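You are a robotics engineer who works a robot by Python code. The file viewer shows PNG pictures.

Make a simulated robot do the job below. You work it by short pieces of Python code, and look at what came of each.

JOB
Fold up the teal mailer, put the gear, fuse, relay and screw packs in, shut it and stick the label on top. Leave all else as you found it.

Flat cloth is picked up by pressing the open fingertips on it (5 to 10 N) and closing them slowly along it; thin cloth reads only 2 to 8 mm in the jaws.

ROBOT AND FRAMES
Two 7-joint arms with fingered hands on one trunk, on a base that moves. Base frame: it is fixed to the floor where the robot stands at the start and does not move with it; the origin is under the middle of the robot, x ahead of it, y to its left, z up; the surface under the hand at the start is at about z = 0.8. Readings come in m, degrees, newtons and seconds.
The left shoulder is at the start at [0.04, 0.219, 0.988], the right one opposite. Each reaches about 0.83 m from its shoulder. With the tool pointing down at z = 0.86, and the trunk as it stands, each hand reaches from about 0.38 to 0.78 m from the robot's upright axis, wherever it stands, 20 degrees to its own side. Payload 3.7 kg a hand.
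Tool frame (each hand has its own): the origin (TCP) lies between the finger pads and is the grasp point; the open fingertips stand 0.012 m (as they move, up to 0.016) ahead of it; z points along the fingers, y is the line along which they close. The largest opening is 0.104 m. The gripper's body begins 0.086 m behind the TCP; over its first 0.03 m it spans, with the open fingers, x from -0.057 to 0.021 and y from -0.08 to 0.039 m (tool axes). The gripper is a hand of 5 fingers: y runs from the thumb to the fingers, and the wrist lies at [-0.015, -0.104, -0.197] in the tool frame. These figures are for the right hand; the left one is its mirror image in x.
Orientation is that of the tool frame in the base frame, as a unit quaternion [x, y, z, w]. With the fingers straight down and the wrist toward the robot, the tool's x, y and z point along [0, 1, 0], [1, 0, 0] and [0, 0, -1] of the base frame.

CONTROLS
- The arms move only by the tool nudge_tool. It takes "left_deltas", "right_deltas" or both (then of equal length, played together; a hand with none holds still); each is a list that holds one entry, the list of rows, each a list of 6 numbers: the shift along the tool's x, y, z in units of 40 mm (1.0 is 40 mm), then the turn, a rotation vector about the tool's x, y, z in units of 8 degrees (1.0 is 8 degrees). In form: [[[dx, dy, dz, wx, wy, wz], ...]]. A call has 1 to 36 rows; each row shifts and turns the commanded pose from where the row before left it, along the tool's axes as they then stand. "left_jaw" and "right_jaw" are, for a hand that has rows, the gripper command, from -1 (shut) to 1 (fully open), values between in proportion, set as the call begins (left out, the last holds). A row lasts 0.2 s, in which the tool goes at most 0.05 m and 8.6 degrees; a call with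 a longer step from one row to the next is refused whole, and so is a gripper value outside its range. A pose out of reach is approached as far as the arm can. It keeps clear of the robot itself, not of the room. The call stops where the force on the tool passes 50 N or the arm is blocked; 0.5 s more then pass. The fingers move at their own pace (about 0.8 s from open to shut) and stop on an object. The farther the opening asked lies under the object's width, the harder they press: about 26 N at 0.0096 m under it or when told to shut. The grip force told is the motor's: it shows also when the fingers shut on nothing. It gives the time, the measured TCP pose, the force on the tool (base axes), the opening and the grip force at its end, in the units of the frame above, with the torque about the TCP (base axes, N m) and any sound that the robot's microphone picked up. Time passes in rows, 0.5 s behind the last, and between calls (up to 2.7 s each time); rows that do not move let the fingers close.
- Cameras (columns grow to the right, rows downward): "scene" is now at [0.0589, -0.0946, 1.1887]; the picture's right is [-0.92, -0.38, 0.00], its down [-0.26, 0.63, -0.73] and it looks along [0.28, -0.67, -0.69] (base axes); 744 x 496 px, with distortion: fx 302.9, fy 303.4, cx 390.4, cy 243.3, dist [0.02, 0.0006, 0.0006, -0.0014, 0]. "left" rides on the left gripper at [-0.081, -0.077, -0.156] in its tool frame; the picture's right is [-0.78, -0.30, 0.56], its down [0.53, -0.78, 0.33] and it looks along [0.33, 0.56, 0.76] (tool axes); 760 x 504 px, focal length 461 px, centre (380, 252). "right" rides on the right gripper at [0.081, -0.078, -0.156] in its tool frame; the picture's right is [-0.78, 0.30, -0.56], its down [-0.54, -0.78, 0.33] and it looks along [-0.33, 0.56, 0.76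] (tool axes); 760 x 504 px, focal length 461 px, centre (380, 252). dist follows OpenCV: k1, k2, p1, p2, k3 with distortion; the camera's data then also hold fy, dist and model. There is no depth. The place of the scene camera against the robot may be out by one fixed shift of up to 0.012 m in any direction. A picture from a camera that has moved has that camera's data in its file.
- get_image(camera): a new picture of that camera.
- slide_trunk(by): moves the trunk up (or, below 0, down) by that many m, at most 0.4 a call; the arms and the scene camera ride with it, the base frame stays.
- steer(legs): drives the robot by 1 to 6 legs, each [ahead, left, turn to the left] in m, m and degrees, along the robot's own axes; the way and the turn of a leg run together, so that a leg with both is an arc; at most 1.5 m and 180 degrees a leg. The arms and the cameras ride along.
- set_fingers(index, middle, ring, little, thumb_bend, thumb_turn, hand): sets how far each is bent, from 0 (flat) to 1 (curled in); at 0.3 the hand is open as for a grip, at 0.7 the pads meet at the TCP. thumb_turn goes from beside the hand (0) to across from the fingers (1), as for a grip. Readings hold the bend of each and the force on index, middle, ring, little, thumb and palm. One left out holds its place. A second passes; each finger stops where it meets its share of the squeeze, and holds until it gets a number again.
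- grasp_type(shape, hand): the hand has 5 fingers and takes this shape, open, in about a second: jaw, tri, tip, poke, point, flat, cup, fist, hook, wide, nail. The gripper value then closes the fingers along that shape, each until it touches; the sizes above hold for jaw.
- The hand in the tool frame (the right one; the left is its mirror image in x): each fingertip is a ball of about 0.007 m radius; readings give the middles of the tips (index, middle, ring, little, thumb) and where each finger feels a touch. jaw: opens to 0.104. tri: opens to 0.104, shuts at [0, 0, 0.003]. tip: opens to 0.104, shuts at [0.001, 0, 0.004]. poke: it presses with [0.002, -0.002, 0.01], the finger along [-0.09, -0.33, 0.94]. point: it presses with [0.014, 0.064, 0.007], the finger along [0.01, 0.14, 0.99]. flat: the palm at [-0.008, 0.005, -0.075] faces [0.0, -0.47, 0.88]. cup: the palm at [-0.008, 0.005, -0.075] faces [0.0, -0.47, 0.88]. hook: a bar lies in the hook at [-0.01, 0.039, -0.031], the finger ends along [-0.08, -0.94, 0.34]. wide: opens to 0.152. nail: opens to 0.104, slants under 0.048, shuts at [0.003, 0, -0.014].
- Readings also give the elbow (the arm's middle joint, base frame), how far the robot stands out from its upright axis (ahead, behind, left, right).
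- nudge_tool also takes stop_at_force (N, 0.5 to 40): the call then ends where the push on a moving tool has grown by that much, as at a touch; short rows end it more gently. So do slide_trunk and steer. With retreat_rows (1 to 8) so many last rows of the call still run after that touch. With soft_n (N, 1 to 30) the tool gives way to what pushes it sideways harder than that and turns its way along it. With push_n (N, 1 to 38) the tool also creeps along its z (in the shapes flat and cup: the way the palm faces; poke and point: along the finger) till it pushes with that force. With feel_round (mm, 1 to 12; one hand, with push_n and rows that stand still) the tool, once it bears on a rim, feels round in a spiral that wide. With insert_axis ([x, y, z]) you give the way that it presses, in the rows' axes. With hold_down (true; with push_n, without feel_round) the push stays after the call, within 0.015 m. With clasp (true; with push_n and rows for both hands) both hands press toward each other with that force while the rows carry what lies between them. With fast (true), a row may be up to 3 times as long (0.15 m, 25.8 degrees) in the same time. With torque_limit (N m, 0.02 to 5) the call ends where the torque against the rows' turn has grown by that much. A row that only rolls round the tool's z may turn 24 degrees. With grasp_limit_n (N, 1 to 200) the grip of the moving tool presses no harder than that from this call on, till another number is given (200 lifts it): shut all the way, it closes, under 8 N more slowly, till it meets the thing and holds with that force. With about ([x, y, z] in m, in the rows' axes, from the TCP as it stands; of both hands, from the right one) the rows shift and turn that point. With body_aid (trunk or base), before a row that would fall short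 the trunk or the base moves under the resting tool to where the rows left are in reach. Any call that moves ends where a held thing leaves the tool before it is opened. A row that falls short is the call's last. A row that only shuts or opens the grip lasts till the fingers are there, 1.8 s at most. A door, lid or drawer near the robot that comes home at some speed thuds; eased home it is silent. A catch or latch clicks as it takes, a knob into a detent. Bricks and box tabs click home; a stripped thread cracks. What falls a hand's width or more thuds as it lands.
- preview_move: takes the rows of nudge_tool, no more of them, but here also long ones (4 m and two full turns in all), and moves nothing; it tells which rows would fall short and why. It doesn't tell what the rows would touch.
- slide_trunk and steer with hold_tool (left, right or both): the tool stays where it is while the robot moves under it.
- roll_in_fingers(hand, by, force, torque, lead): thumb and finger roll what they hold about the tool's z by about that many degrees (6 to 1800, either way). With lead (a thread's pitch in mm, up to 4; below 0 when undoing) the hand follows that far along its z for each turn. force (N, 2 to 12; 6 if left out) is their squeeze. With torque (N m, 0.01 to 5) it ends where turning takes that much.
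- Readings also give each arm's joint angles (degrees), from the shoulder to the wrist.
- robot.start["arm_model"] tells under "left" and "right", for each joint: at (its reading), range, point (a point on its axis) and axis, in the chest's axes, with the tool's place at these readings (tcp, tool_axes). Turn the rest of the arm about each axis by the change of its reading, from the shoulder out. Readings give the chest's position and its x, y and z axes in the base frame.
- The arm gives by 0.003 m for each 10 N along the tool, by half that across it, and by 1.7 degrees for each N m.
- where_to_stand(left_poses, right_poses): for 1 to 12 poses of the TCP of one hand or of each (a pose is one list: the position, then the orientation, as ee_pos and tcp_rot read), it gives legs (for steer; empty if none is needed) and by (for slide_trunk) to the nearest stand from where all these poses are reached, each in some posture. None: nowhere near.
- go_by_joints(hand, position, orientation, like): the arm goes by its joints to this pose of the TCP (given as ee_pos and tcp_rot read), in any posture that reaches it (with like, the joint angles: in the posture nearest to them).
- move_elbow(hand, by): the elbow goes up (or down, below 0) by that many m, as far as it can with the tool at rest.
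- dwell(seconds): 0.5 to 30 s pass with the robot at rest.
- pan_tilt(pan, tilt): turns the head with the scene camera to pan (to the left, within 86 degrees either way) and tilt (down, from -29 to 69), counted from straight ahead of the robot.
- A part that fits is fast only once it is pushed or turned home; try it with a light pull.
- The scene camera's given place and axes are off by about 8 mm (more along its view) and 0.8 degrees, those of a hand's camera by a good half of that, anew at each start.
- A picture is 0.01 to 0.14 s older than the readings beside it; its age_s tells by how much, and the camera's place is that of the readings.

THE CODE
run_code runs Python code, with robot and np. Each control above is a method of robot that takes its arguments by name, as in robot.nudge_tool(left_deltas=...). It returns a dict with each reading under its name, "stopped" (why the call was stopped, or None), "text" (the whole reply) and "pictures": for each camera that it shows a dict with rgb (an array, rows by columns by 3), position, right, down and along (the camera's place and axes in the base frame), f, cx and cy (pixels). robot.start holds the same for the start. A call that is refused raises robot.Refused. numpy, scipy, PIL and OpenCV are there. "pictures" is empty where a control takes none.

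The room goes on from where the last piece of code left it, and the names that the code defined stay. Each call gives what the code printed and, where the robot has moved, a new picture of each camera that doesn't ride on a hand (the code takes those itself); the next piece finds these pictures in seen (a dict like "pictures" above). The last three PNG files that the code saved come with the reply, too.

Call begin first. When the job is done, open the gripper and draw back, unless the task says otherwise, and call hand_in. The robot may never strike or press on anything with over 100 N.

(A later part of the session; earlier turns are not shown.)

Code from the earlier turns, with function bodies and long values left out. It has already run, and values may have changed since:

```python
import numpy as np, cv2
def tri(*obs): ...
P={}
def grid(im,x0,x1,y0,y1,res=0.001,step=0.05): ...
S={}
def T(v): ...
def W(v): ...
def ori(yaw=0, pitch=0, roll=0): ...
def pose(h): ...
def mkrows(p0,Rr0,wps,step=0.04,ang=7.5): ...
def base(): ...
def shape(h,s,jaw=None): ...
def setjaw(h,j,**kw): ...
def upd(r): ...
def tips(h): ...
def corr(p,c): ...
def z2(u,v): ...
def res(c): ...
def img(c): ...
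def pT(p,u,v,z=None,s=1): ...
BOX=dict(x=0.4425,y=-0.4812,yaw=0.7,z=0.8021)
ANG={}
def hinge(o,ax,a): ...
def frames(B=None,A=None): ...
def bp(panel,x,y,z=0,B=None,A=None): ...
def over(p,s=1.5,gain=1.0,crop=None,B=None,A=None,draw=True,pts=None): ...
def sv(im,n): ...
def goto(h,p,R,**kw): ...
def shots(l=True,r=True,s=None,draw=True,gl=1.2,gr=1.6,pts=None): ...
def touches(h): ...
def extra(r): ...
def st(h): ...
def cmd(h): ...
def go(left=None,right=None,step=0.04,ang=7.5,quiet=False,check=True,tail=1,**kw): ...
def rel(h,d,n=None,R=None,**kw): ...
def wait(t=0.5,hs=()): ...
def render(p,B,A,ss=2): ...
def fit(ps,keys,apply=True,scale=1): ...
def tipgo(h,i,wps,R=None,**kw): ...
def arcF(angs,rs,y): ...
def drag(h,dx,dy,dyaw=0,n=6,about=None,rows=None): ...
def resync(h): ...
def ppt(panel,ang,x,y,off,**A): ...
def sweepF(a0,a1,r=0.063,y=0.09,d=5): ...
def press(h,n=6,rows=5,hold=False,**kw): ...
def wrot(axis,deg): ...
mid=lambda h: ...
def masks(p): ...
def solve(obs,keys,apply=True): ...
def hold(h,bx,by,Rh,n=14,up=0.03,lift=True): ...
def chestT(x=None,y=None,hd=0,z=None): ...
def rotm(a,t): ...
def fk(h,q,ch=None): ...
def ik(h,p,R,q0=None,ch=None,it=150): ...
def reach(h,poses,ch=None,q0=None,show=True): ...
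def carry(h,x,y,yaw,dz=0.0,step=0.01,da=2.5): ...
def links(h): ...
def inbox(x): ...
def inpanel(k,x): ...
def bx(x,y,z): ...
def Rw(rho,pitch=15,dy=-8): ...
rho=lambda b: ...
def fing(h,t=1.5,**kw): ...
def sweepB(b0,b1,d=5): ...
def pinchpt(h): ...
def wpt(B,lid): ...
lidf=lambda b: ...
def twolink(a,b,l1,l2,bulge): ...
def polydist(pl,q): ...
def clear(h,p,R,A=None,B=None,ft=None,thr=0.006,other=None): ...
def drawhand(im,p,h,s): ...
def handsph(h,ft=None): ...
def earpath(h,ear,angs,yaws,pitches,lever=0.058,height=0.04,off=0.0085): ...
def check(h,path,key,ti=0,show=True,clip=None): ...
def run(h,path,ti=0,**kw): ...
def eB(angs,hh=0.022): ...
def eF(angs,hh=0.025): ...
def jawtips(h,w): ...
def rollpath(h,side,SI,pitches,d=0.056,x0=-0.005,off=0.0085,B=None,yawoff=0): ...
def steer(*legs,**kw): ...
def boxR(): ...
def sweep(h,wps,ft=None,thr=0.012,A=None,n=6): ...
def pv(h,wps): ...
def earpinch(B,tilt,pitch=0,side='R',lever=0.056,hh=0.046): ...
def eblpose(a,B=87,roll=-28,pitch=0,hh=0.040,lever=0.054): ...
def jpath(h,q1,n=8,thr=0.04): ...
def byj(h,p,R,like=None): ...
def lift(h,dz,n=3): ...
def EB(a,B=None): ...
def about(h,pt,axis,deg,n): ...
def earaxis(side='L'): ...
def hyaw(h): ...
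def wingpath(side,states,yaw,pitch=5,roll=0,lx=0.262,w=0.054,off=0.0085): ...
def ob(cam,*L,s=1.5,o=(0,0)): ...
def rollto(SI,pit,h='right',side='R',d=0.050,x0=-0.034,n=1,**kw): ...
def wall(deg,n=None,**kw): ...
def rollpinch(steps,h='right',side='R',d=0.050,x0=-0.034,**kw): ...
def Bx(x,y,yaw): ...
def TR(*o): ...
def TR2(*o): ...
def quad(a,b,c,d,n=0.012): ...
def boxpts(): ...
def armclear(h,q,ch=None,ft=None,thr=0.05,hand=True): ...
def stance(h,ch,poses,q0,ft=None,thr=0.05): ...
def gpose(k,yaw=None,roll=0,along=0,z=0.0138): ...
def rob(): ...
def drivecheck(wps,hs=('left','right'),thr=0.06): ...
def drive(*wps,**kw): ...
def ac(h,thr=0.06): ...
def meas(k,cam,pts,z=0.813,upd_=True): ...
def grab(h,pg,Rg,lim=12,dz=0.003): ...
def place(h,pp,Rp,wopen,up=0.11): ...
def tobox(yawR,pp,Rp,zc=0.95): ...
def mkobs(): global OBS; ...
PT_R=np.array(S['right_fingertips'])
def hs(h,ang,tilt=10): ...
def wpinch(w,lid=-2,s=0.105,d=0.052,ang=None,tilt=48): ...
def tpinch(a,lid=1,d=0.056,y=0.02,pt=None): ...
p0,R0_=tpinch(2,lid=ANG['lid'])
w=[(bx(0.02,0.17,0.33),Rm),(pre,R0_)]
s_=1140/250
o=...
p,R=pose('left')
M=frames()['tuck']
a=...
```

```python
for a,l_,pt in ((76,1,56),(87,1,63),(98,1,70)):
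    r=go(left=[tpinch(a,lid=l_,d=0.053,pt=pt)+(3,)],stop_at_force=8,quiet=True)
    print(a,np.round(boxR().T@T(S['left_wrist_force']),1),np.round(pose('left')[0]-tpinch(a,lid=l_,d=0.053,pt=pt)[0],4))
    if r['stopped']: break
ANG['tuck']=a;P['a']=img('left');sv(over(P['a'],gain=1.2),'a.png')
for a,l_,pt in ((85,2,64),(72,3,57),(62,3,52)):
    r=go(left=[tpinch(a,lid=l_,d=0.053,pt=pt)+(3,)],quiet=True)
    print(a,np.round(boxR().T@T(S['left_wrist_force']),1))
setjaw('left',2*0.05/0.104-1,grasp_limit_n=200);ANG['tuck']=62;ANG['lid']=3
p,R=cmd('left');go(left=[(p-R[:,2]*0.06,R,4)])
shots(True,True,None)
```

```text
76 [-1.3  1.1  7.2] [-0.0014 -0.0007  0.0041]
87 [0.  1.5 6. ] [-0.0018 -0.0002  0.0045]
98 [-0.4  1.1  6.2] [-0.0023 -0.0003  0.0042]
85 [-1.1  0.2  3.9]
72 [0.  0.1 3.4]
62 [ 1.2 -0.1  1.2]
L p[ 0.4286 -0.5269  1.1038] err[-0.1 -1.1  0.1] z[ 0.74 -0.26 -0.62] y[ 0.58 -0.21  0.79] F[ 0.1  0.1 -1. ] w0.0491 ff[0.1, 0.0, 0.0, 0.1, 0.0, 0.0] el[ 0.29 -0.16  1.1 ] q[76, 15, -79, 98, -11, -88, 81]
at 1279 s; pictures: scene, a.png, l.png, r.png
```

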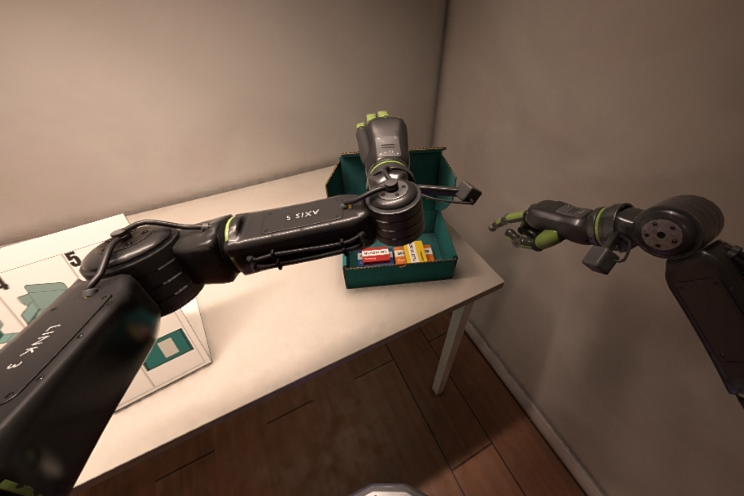

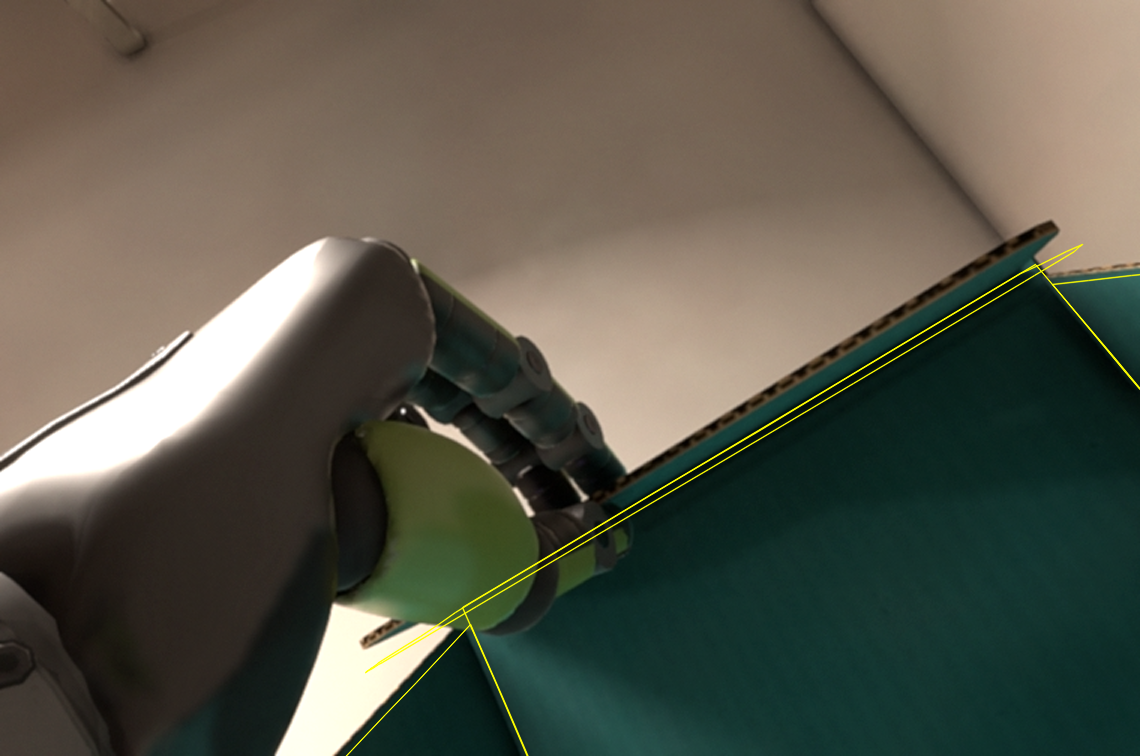

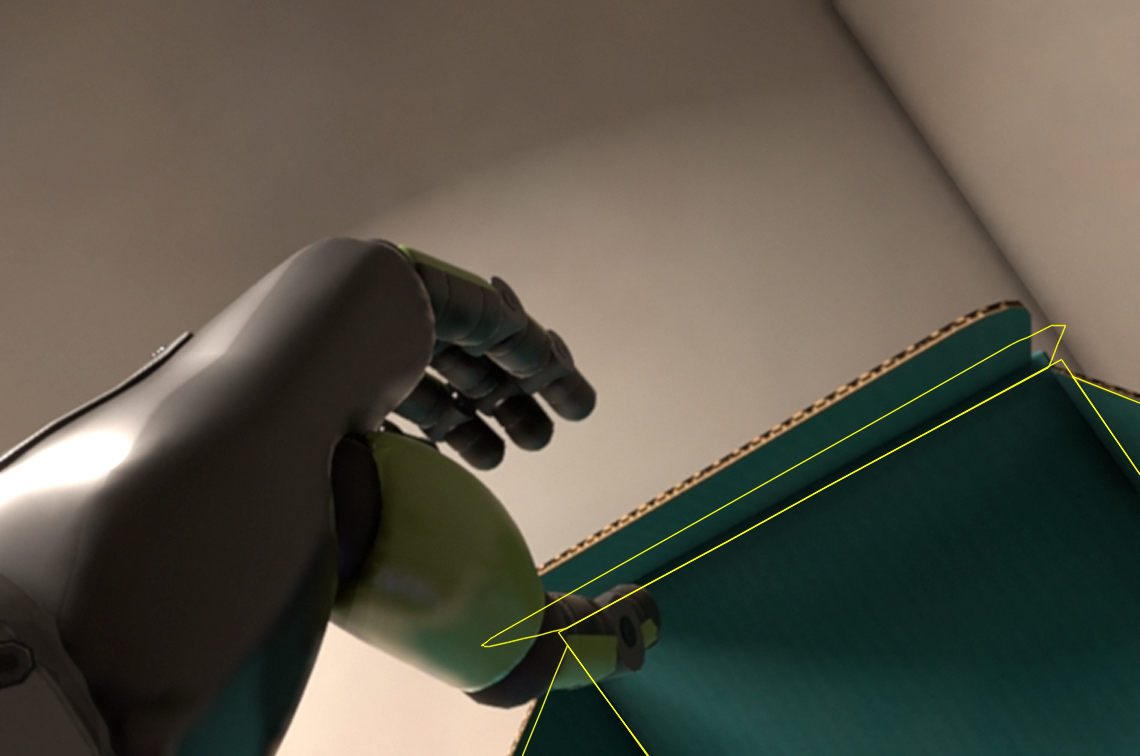

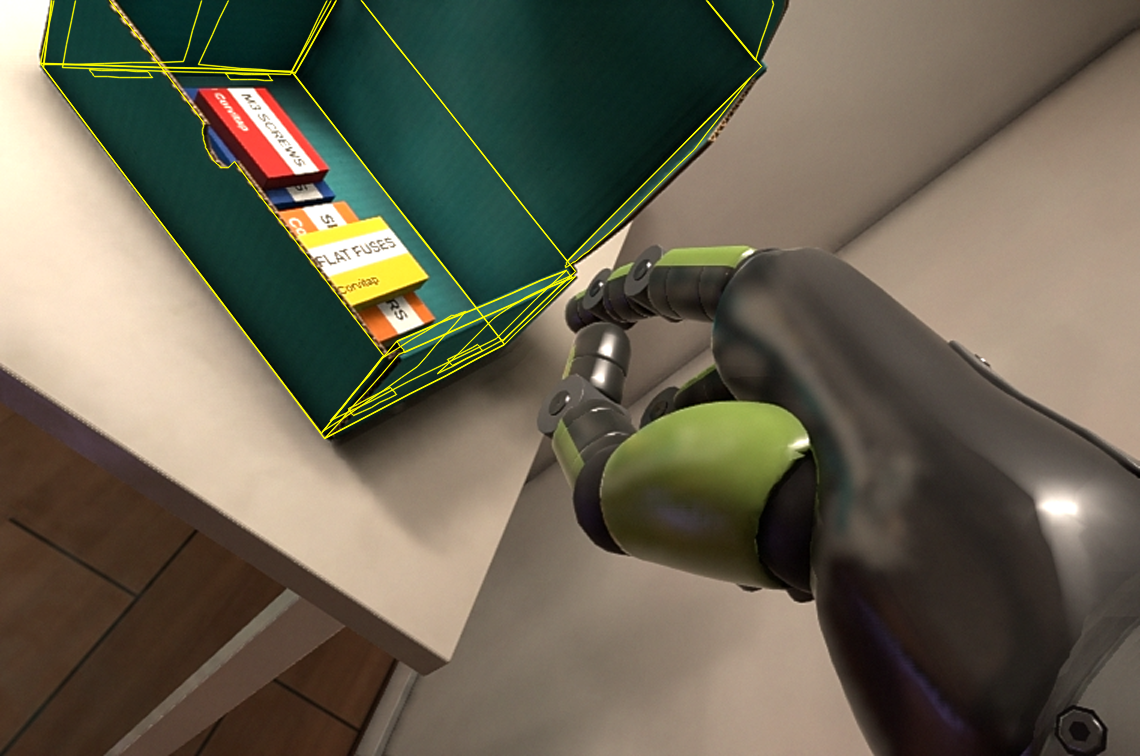

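```python
ANG['tuck']=55;ANG['lid']=1
p,R=cmd('left');RL=ori(BOX['yaw']-48,40);RR=ori(BOX['yaw']+48,40)
w=[(bx(-0.06,0.12,0.31),ori(BOX['yaw']-20,48)),(bx(-0.04,0.20,0.24),RL)]
print(pv('left',w),sweep('left',w,thr=0.02));stance('left',chestT(),w,S['left_joint angles'],thr=0.09)
go(left=w);ac('left',0.1)
shape('left','point');wait(0.5);PT_L=np.array(S['left_fingertips']);print(PT_L[0],S['right_fingertips'][0])
def wtip(side,w,lid,s=0.105,d=0.04,off=0.0085):
    sy=1 if side=='L' else -1
    return ppt('w'+side,w,0.161+s,sy*(0.1135+d),-off,lid=lid)
mkobs()
for h,sd,Rr,w0,w1,pt in (('left','L',RL,59,93,PT_L),('right','R',RR,74,101,PT_R)):
    q=S[h+'_joint angles']
    for w_,l_ in ((w0,1),(w1,1),(w1,30),(w1,58)):
        p=wtip(sd,w_,l_)-Rr@pt[0];q,e,pts=ik(h,p,Rr,q)
        print(h,w_,l_,'%.3f'%e,np.round(q).astype(int),np.round(pts[3],2),np.round(pts[5],2),clear(h,p,Rr,{'w'+sd:w_,'lid':l_},thr=0.012,other=(np.zeros(3),np.eye(3))),{k:v for k,v in armclear(h,q,thr=0.08).items() if 'box' not in k})
```

```text
every row is in reach {}
  err0.000 [ 75  47 -74 124   5 -64  77] sh [-0.   -0.08  1.17] el [0.29 0.02 1.12] wr [ 0.26 -0.27  1.17] {}
  err0.000 [ 101   64 -113  104   38    2   53] sh [-0.   -0.08  1.17] el [0.26 0.1  1.2 ] wr [ 0.39 -0.15  1.13] {'fore/card': 78, 'wrist/card': 78}
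L p[ 0.4586 -0.3484  1.0427] err[-1.  -2.5  0.6] z[ 0.25 -0.59 -0.77] y[ 0.3  -0.71  0.64] F[-1.2 -0.9 -0.2] w0.0491 ff[0.1, 0.1, 0.0, 0.0, 0.0, 0.1] el[0.26 0.1  1.2 ] q[102, 64, -114, 104, 42, 2, 49]
   arm left {'fore/card': 79, 'wrist/card': 79}
[-0.0137  0.0627  0.0003] [0.0137, 0.062, 0.0001]
left 59 1 0.000 [  84   48 -108   77   41   14   47] [0.29 0.03 1.14] [ 0.46 -0.19  1.03] {'f0/wL': 1} {'fore/card': 20, 'wrist/card': 43}
left 93 1 0.000 [  81   48 -102   81   42    9   43] [0.29 0.03 1.13] [ 0.45 -0.2   1.03] {'f0/wL': 1} {'fore/card': 36, 'wrist/card': 61}
left 93 30 0.000 [ 64  53 -85  91  42   3  31] [0.27 0.06 1.08] [ 0.4  -0.19  1.  ] {'f0/wL': 1} {'fore/card': 38, 'wrist/card': 52}
left 93 58 0.000 [ 49  52 -74  92  39   3  25] [0.25 0.07 1.04] [ 0.38 -0.18  0.95] {'f0/wL': 0} {'fore/card': 31, 'wrist/card': 40}
right 74 1 0.000 [ 55  20 -13  42  95 -64 -76] [-0.01 -0.68  1.02] [ 0.23 -0.84  1.03] {'f0/wR': 1} {}
right 101 1 0.000 [ 52  19 -14  48  93 -62 -72] [-0.02 -0.67  1.01] [ 0.23 -0.82  1.03] {'f0/wR': 1} {}
right 101 30 0.000 [ 40  23 -12  63  94 -60 -69] [-0.07 -0.67  0.96] [ 0.19 -0.8   1.  ] {'f0/wR': 1} {}
right 101 58 0.000 [ 33  23 -11  65  96 -59 -74] [-0.09 -0.66  0.94] [ 0.16 -0.8   0.95] {'f0/wR': 1} {}
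at 1284 s; pictures: scene
```

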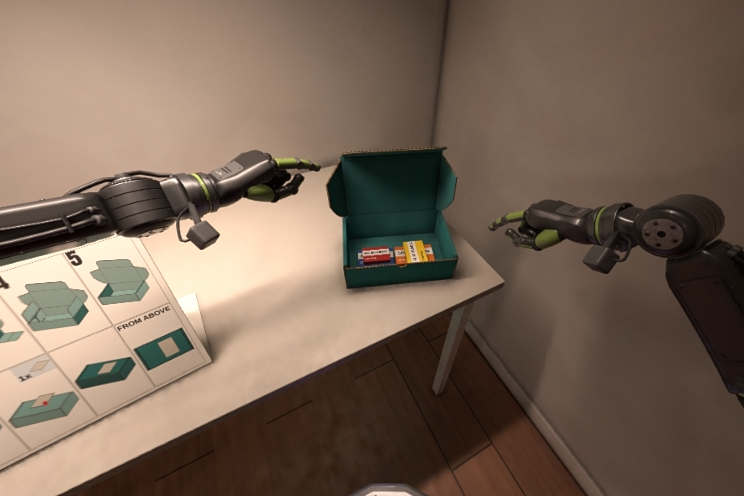

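```python
RL=ori(BOX['yaw']-12,10,-40);RR=ori(BOX['yaw']+12,10,40)
for h,sd,Rr,w0,w1,pt in (('left','L',RL,59,93,PT_L),('right','R',RR,74,101,PT_R)):
    q=S[h+'_joint angles'];print(boxR().T@Rr[:,2])
    for w_,l_ in ((w0,1),(w1,1),(w1,30),(w1,58)):
        p=wtip(sd,w_,l_)-Rr@pt[0];q,e,pts=ik(h,p,Rr,q)
        print(h,w_,l_,'%.3f'%e,np.round(q).astype(int),np.round(pts[3],2),np.round(pts[5],2),clear(h,p,Rr,{'w'+sd:w_,'lid':l_},thr=0.014,other=(np.zeros(3),np.eye(3))),{k:v for k,v in armclear(h,q,thr=0.09).items() if 'box' not in k})
by=boxR()@[0,1,0];bxd=boxR()@[1,0,0]
wl=[(wtip('L',59,1)+by*0.03+[0,0,0.01]-RL@PT_L[0],RL)];wr=[(wtip('R',74,1)-by*0.03+[0,0,0.01]-RR@PT_R[0],RR)]
print(pv('left',wl),sweep('left',wl,thr=0.015));print(pv('right',wr),sweep('right',wr,thr=0.015))
```

```text
[ 0.0382 -0.6553 -0.7544]
left 59 1 0.000 [  98   47 -116   88   83  -12   63] [0.3  0.02 1.19] [ 0.43 -0.22  1.1 ] {'th/wL': 3, 'f0/wL': 1} {'fore/card': 79}
left 93 1 0.000 [  96   46 -113   91   68  -15   78] [0.3  0.02 1.19] [ 0.41 -0.24  1.1 ] {'f0/wL': 1} {}
left 93 30 0.000 [  84   52 -102  102   45  -21   93] [0.29 0.05 1.15] [ 0.37 -0.22  1.06] {'f0/wL': 1} {}
left 93 58 0.000 [ 72  53 -96 104  30 -22 100] [0.28 0.06 1.11] [ 0.35 -0.21  1.02] {'f0/wL': 1} {'fore/card': 89}
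[ 0.0382  0.6553 -0.7544]
right 74 1 0.000 [ 52  22 -17  63  70 -68   3] [-0.03 -0.68  1.01] [ 0.23 -0.79  1.1 ] {'th/wR': 10, 'f0/wR': 0} {}
right 101 1 0.000 [ 51  22 -18  67  68 -68   6] [-0.03 -0.68  1.  ] [ 0.23 -0.77  1.1 ] {'f0/wR': 1} {}
right 101 30 0.000 [ 40  26 -16  80  69 -66  10] [-0.08 -0.68  0.96] [ 0.18 -0.76  1.06] {'f0/wR': 1} {}
right 101 58 0.000 [ 31  26 -15  84  69 -63   6] [-0.11 -0.67  0.94] [ 0.16 -0.75  1.02] {'f0/wR': 0} {}
every row is in reach {}
every row is in reach {}
at 1284 s; pictures: scene
```

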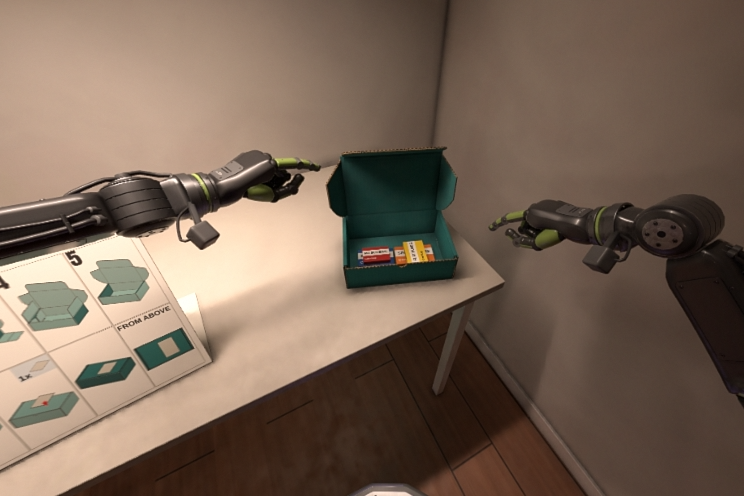

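```python
go(left=wl,right=wr);ac('left',0.1)
r=upd(robot.move_elbow(hand='left',by=-0.13));extra(r);st('left');ac('left',0.1)
shots(True,True,(250,500,80,330),gl=1.3)
```

```text
L p[ 0.4939 -0.3721  0.9796] err[ 0.3 -1.4 -0.5] z[-0.18 -0.63 -0.75] y[ 0.9  -0.41  0.13] F[ 0.2 -0.4 -0.2] w0.0001 ff[0.1, 0.0, 0.1, 0.1, 0.0, 0.0] el[ 0.28 -0.    1.27] q[117, 40, -148, 89, 64, 7, 98]
R p[ 0.3658 -0.7151  0.9801] err[-1.7 -0.  -0.4] z[ 0.25  0.61 -0.76] y[ 0.96 -0.23  0.13] F[0.3 0.2 0.7] w0.0 ff[0.1, 0.0, 0.0, 0.0, 0.1, 0.0] el[-0.04 -0.69  1.02] q[54, 25, -16, 62, 72, -71, 1]
   arm left {'fore/card': 68, 'wrist/card': 68, 'hand/box': 28}
   >> ['left hand out of reach, approached as far as the arm can: row 1']
L p[ 0.4938 -0.372   0.9795] err[ 0.2 -1.4 -0.6] z[-0.18 -0.63 -0.75] y[ 0.9  -0.41  0.13] F[-0.  -0.7  0.1] w0.0001 ff[0.0, 0.1, 0.0, 0.1, 0.0, 0.0] el[0.29 0.01 1.25] q[114, 44, -140, 89, 21, 3, 136]
   arm left {'fore/card': 67, 'wrist/card': 69, 'hand/box': 27}
at 1288 s; pictures: scene, l.png, r.png, s.png
```

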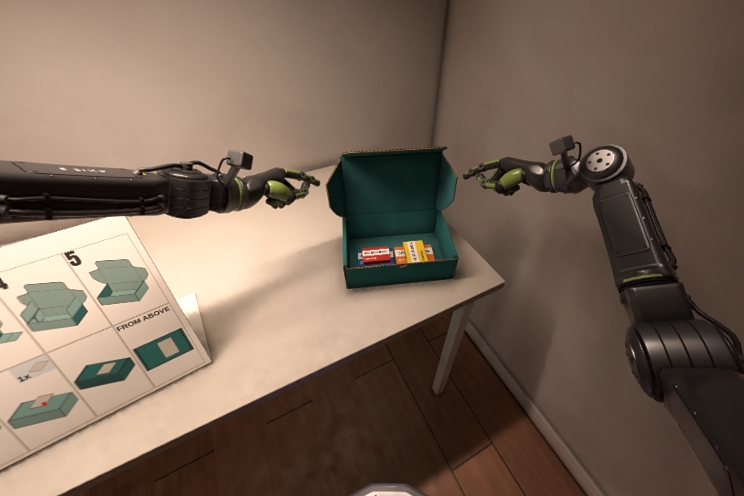

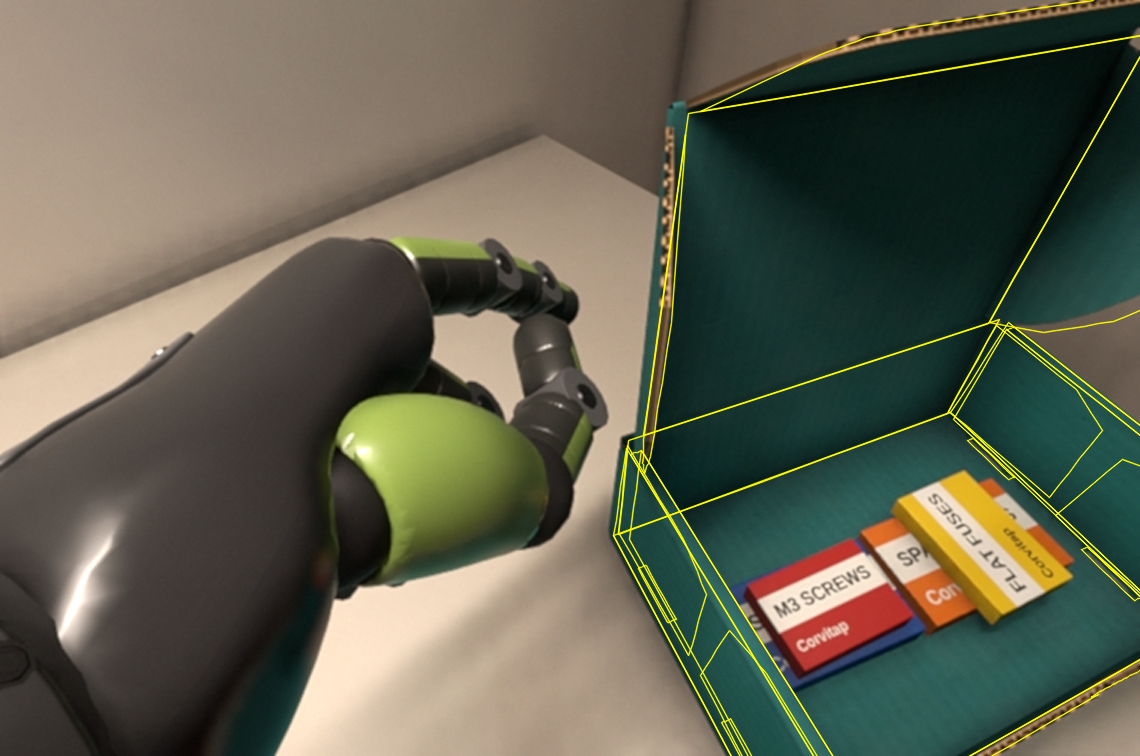

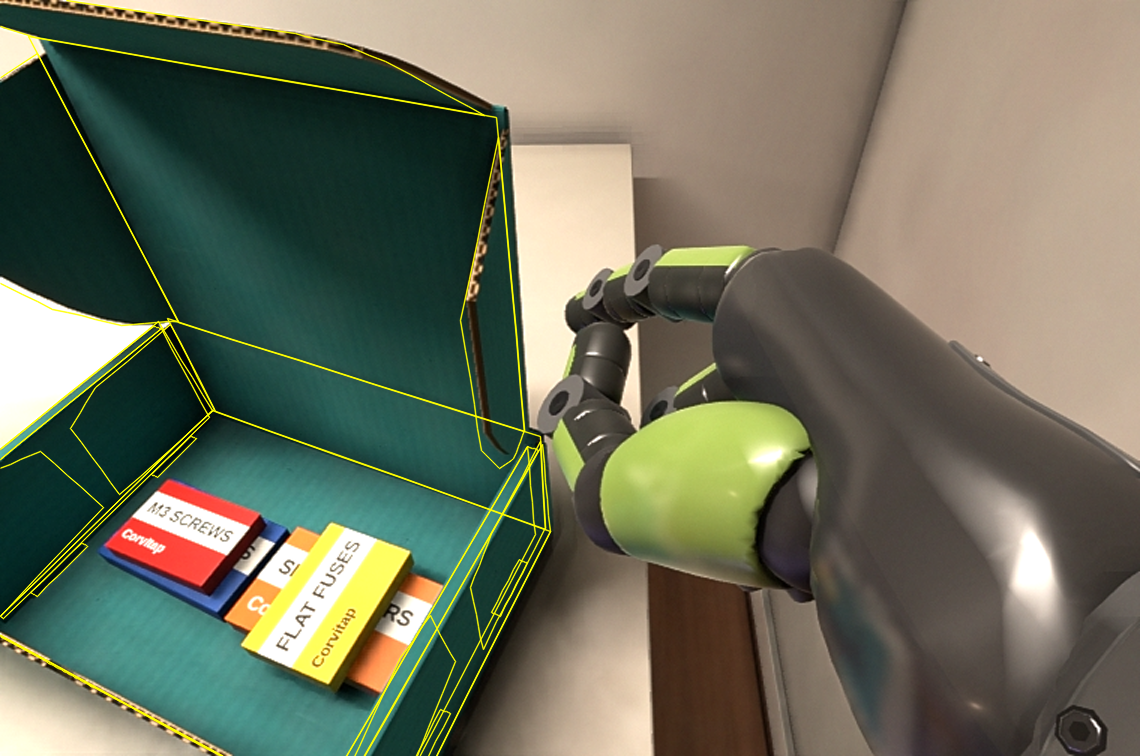

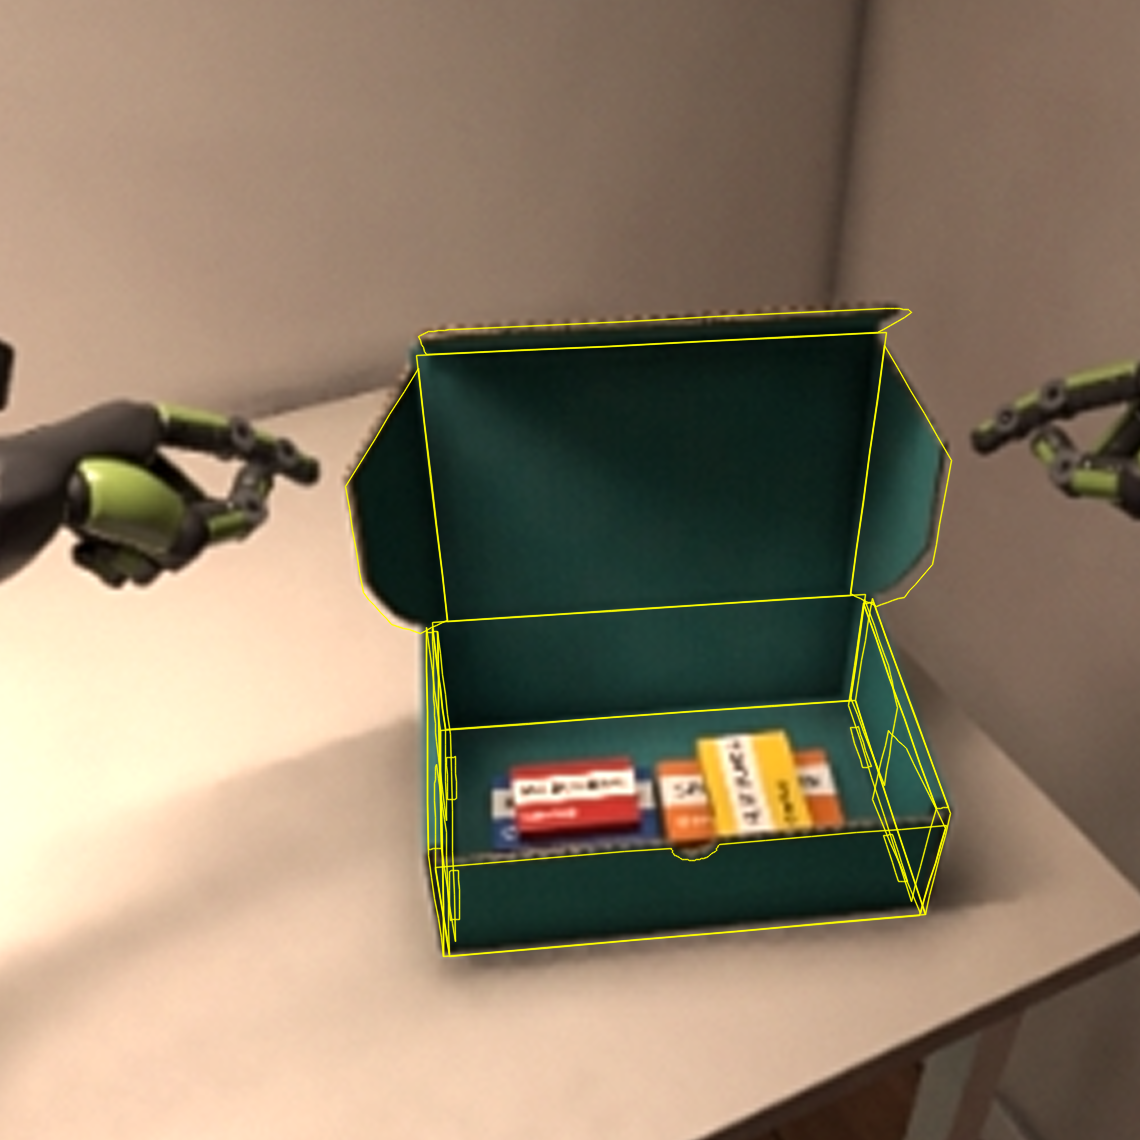

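```python
for i in range(4):
    r=upd(robot.move_elbow(hand='left',by=-0.05));extra(r);print(np.round(T(S['left_elbow']),3),np.round(S['left_joint angles']),np.round(pose('left')[0]-cmd('left')[0],4));ac('left',0.09)
    if S['left_elbow'][2]<1.13: break
```

```text
>> ['left hand out of reach, approached as far as the arm can: row 1']
[0.289 0.012 1.254] [ 113.   44. -139.   89.    9.    3.  147.] [-0.0001 -0.0016 -0.0006]
   arm left {'fore/card': 65, 'wrist/card': 68, 'hand/box': 28}
   >> ['left hand out of reach, approached as far as the arm can: row 1']
[0.288 0.015 1.249] [ 112.   45. -138.   89.   -9.    3.  164.] [-0.0001 -0.0012 -0.0002]
   arm left {'fore/card': 65, 'wrist/card': 68, 'hand/box': 28}
   >> ['left hand out of reach, approached as far as the arm can: row 1']
[0.288 0.015 1.249] [ 112.   45. -138.   89.   -8.    3.  164.] [ 0.     -0.0015 -0.0003]
   arm left {'fore/card': 65, 'wrist/card': 68, 'hand/box': 28}
   >> ['left hand out of reach, approached as far as the arm can: row 1']
[0.288 0.015 1.249] [ 112.   45. -138.   89.   -8.    3.  164.] [-0.0001 -0.0015 -0.0004]
   arm left {'fore/card': 65, 'wrist/card': 68, 'hand/box': 28}
at 1291 s; pictures: scene
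```

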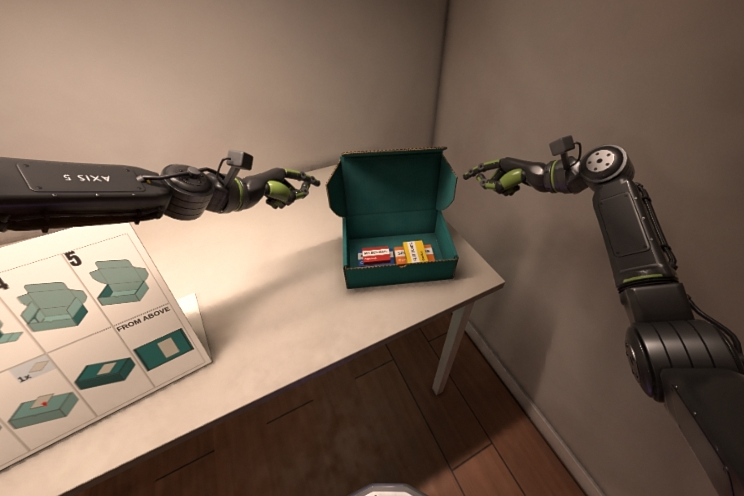

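```python
pl=wl[0][0]+np.array([-0.05,0.02,0.08])
q1,e,pts=ik('left',pl,RL,[65,35,-60,100,40,-50,70]);print(np.round(q1),e,pts[3],armclear('left',q1,thr=0.1))
q0=np.array(S['left_joint angles'])
for t in np.linspace(0,1,7):
    q=q0+(q1-q0)*t;print(np.round(fk('left',q)[0],3),armclear('left',q,thr=0.08))
q=q1
for w_,l_ in ((59,1),(93,1),(93,30),(93,58)):
    p=wtip('L',w_,l_)-RL@PT_L[0];q,e,pts=ik('left',p,RL,q);print(np.round(q),np.round(pts[3],2),armclear('left',q,thr=0.08))
print(pv('left',[(pl,RL)]))
```

```text
[ 65.  57. -54. 104.  74. -48.  56.] 1.991427626920556e-05 [0.2656 0.0798 1.1047] {'hand/box': 68}
[ 0.494 -0.369  0.981] {'fore/card': 65, 'wrist/card': 68, 'hand/box': 28}
[ 0.492 -0.407  1.011] {'hand/box': 10}
[ 0.495 -0.42   1.033] {'hand/box': 20}
[ 0.497 -0.415  1.046] {'hand/box': 32}
[ 0.491 -0.399  1.05 ] {'hand/box': 43}
[ 0.473 -0.377  1.053] {'hand/box': 51}
[ 0.444 -0.351  1.06 ] {'hand/box': 68}
[ 60.  46. -59.  89.  69. -39.  49.] [0.28 0.03 1.07] {'fore/card': 66, 'hand/box': 3}
[ 60.  45. -60.  92.  64. -40.  55.] [0.28 0.02 1.06] {'fore/card': 78, 'hand/box': -5}
[ 53.  49. -60. 102.  54. -38.  65.] [0.26 0.05 1.05] {'hand/box': 22}
[ 45.  50. -60. 104.  45. -33.  69.] [0.24 0.06 1.03] {'hand/box': 20}
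left hand would fall short: row 3 (row 3: joint 3, 7 at its end (1 is at the shoulder); short by 0.034 m and 1.0 degrees; another posture of the arm reaches the last pose; with body_aid the robot looks for a place from which the r
at 1291 s; pictures: scene
```

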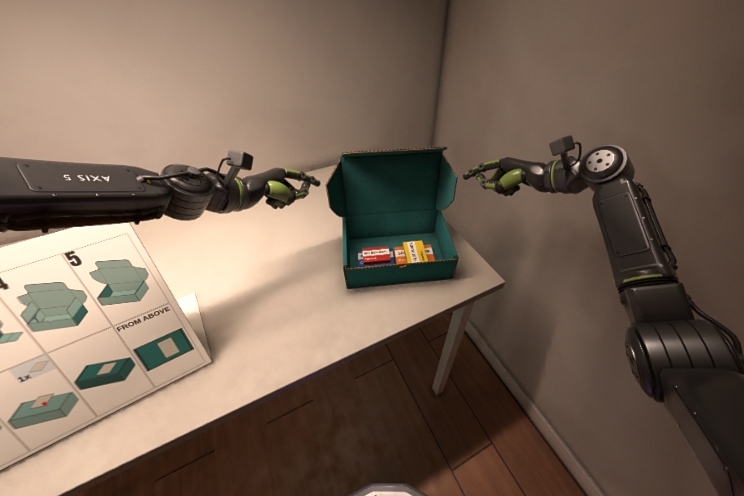

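```python
x,y,hd=rob();d=wrot('z',hd)@[-0.14,0,0];wps=[(x+d[0],y+d[1],hd)];print(drivecheck(wps))
drive(*wps)
pl=pose('left')[0]+np.array([-0.02,0.0,0.06]);RLn=ori(BOX['yaw']-12,10,-25)
q1,e,pts=ik('left',pl,RLn,[62,45,-55,100,60,-50,56]);print(np.round(q1),e)
q0=np.array(S['left_joint angles']);print([armclear('left',q0+(q1-q0)*t,thr=0.08) for t in np.linspace(0,1,6)])
byj('left',pl,RLn,like=q1);ac('left',0.1)
wps=[(-0.17,-0.335,-19)];print(drivecheck(wps,thr=0.08))
```

```text
{'l:hand/box': 20, 'r:hand/box': 16}
base [-0.2645 -0.1948] -25.999999999999996 chest z 1.1736 [0.723, 0.336, 0.512, 0.414]
[ 69.  48. -56.  97.  62. -59.  51.] 0.00012127861055182496
[{}, {}, {}, {}, {}, {}]
L p[ 0.349  -0.3092  1.0394] err[ 0.3 -0.2 -0.7] z[-0.07 -0.45 -0.89] y[ 0.88 -0.45  0.16] F[-0.2 -0.8 -0.4] w0.0001 ff[0.0, 0.0, 0.0, 0.1, 0.0, 0.0] el[0.16 0.09 1.1 ] q[68, 48, -55, 98, 62, -60, 51]
   arm left {}
{'r:hand/box': 14, 'l:hand/box': 41}
at 1296 s; pictures: scene
```

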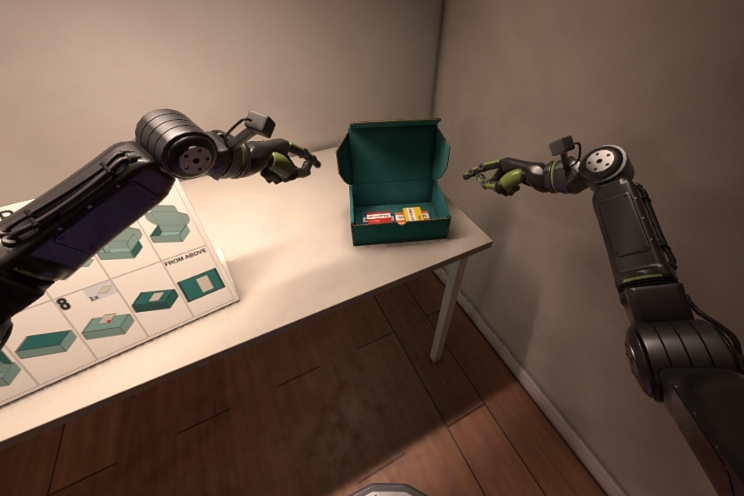

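```python
rel('right',-bxd*0.04-by*0.025,quiet=True)
wps=[(-0.24,-0.31,-19),(-0.165,-0.335,-19)];c=drivecheck(wps,thr=0.08);print(c);assert min(c.values())>25
drive(*wps)
ANG['lid']=0
wl=[(wtip('L',59,0)+by*0.025+[0,0,0.005]-RL@PT_L[0],RL)];wr=[(wtip('R',74,0)-by*0.025+[0,0,0.005]-RR@PT_R[0],RR)]
print(pv('left',wl),sweep('left',wl,thr=0.015));print(pv('right',wr),sweep('right',wr,thr=0.015))
go(left=wl,right=wr,step=0.02,ang=4);ac('left',0.1);ac('right',0.1)
shots(True,True,None,gl=1.3)
```

```text
{'r:hand/box': 48, 'l:hand/box': 41}
base [-0.1639 -0.333 ] -19.2 chest z 1.173 [0.687, 0.335, 0.521, 0.444]
every row is in reach {'f0/wL': (13, 0)}
every row is in reach {}
L p[ 0.4934 -0.3748  0.9773] err[-0.3  1.2  1.8] z[-0.18 -0.63 -0.75] y[ 0.9  -0.41  0.13] F[ 1.  -0.   0.6] w0.0001 ff[0.0, 0.0, 0.0, 0.1, 0.0, 0.0] el[ 0.21 -0.01  1.06] q[58, 44, -50, 78, 87, -46, 22]
R p[ 0.3713 -0.7093  0.9771] err[0.4 1.6 1. ] z[ 0.25  0.61 -0.76] y[ 0.96 -0.23  0.13] F[0.3 0.3 0.1] w0.0 ff[0.1, 0.0, 0.0, 0.0, 0.1, 0.0] el[-0.04 -0.76  0.99] q[44, 27, -15, 79, 65, -67, 16]
   arm left {'fore/card': 67, 'wrist/card': 71, 'hand/box': 24}
   arm right {'hand/box': 23}
at 1301 s; pictures: scene, l.png, r.png
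```

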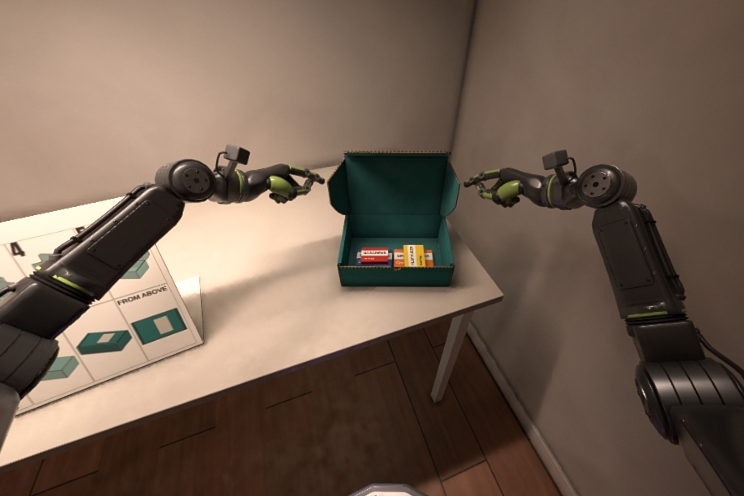

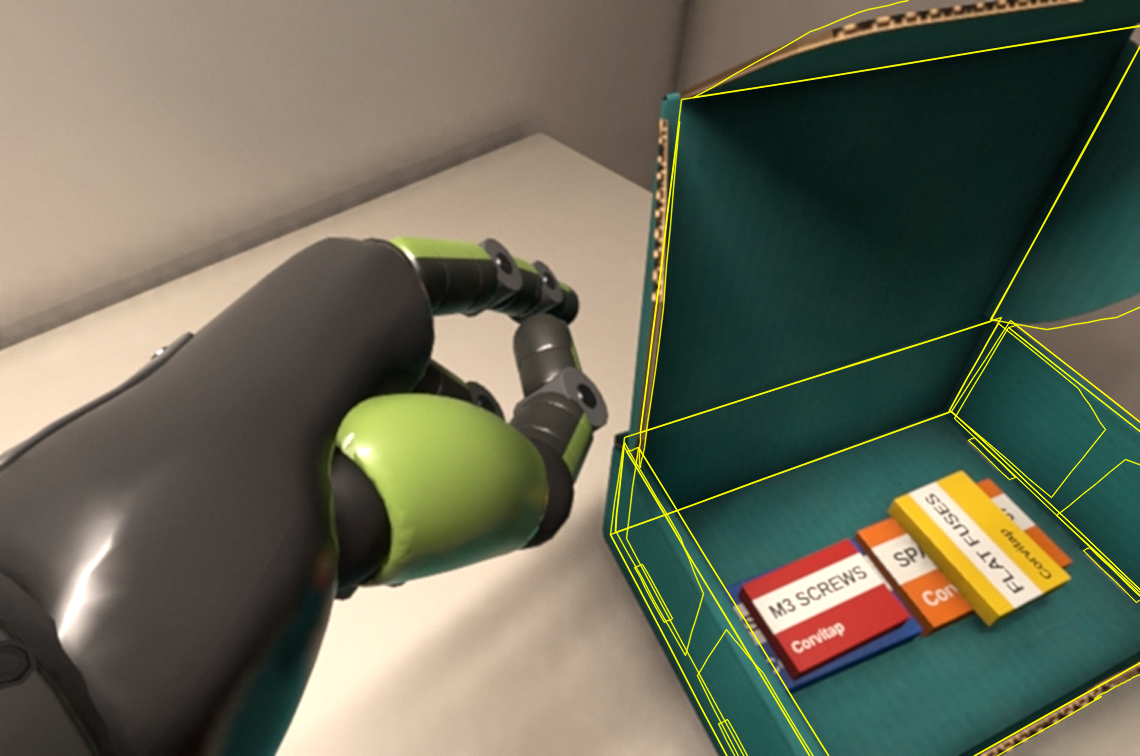

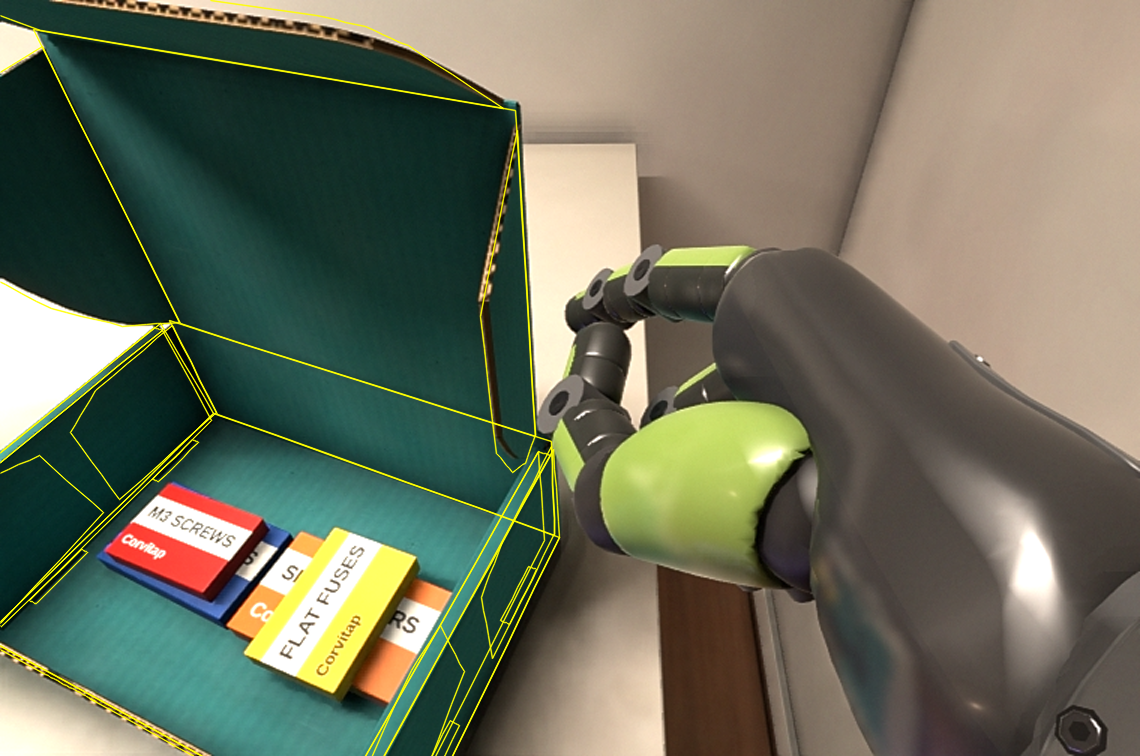

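```python
def both(states,n=2,s=0.105,d=0.04,**kw):
    L=[(wtip('L',a,l_,s,d)-RL@PT_L[0],RL,n) for a,b,l_ in states];Rr=[(wtip('R',b,l_,s,d)-RR@PT_R[0],RR,n) for a,b,l_ in states]
    r=go(left=L,right=Rr,quiet=True,**kw)
    ANG['wL'],ANG['wR'],ANG['lid']=states[-1]
    for h in('left','right'):
        p,R=pose(h);t=S.get(h+'_touch');tt=[np.round(inbox(p+R@np.array(x)),4) for x in (t or []) if isinstance(x,(list,tuple,np.ndarray)) and len(x)==3]
        print(h,'tip',np.round(inbox(p+R@np.array(S[h+'_fingertips'][0])),4),'F',np.round(boxR().T@T(S[h+'_wrist_force']),1),S[h+'_finger forces'],tt)
    return r
both([(59,74,0),(68,80,0),(77,87,0)],stop_at_force=7)
both([(85,94,0),(93,101,0)],stop_at_force=7)
shots(True,True,(250,500,80,330),gl=1.3)
```

```text
left tip [0.0558 0.1321 0.1863] F [1.1 0.4 0.3] [1.3, 0.0, 0.0, 0.0, 0.1, 0.1] [array([0.0576, 0.1255, 0.1867])]
right tip [ 0.055  -0.1242  0.1863] F [-0.5 -1.   0.1] [1.2, 0.1, 0.0, 0.1, 0.1, 0.0] [array([ 0.0595, -0.1168,  0.187 ])]
left tip [0.0525 0.1217 0.1865] F [-0.   1.7 -0.2] [2.2, 0.0, 0.0, 0.1, 0.1, 0.0] [array([0.0573, 0.1144, 0.1871])]
right tip [ 0.0504 -0.1132  0.1874] F [-0.2 -1.7 -0.8] [1.8, 0.1, 0.1, 0.0, 0.0, 0.0] [array([ 0.0556, -0.1067,  0.1872])]
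at 1305 s; pictures: scene, l.png, r.png, s.png
```

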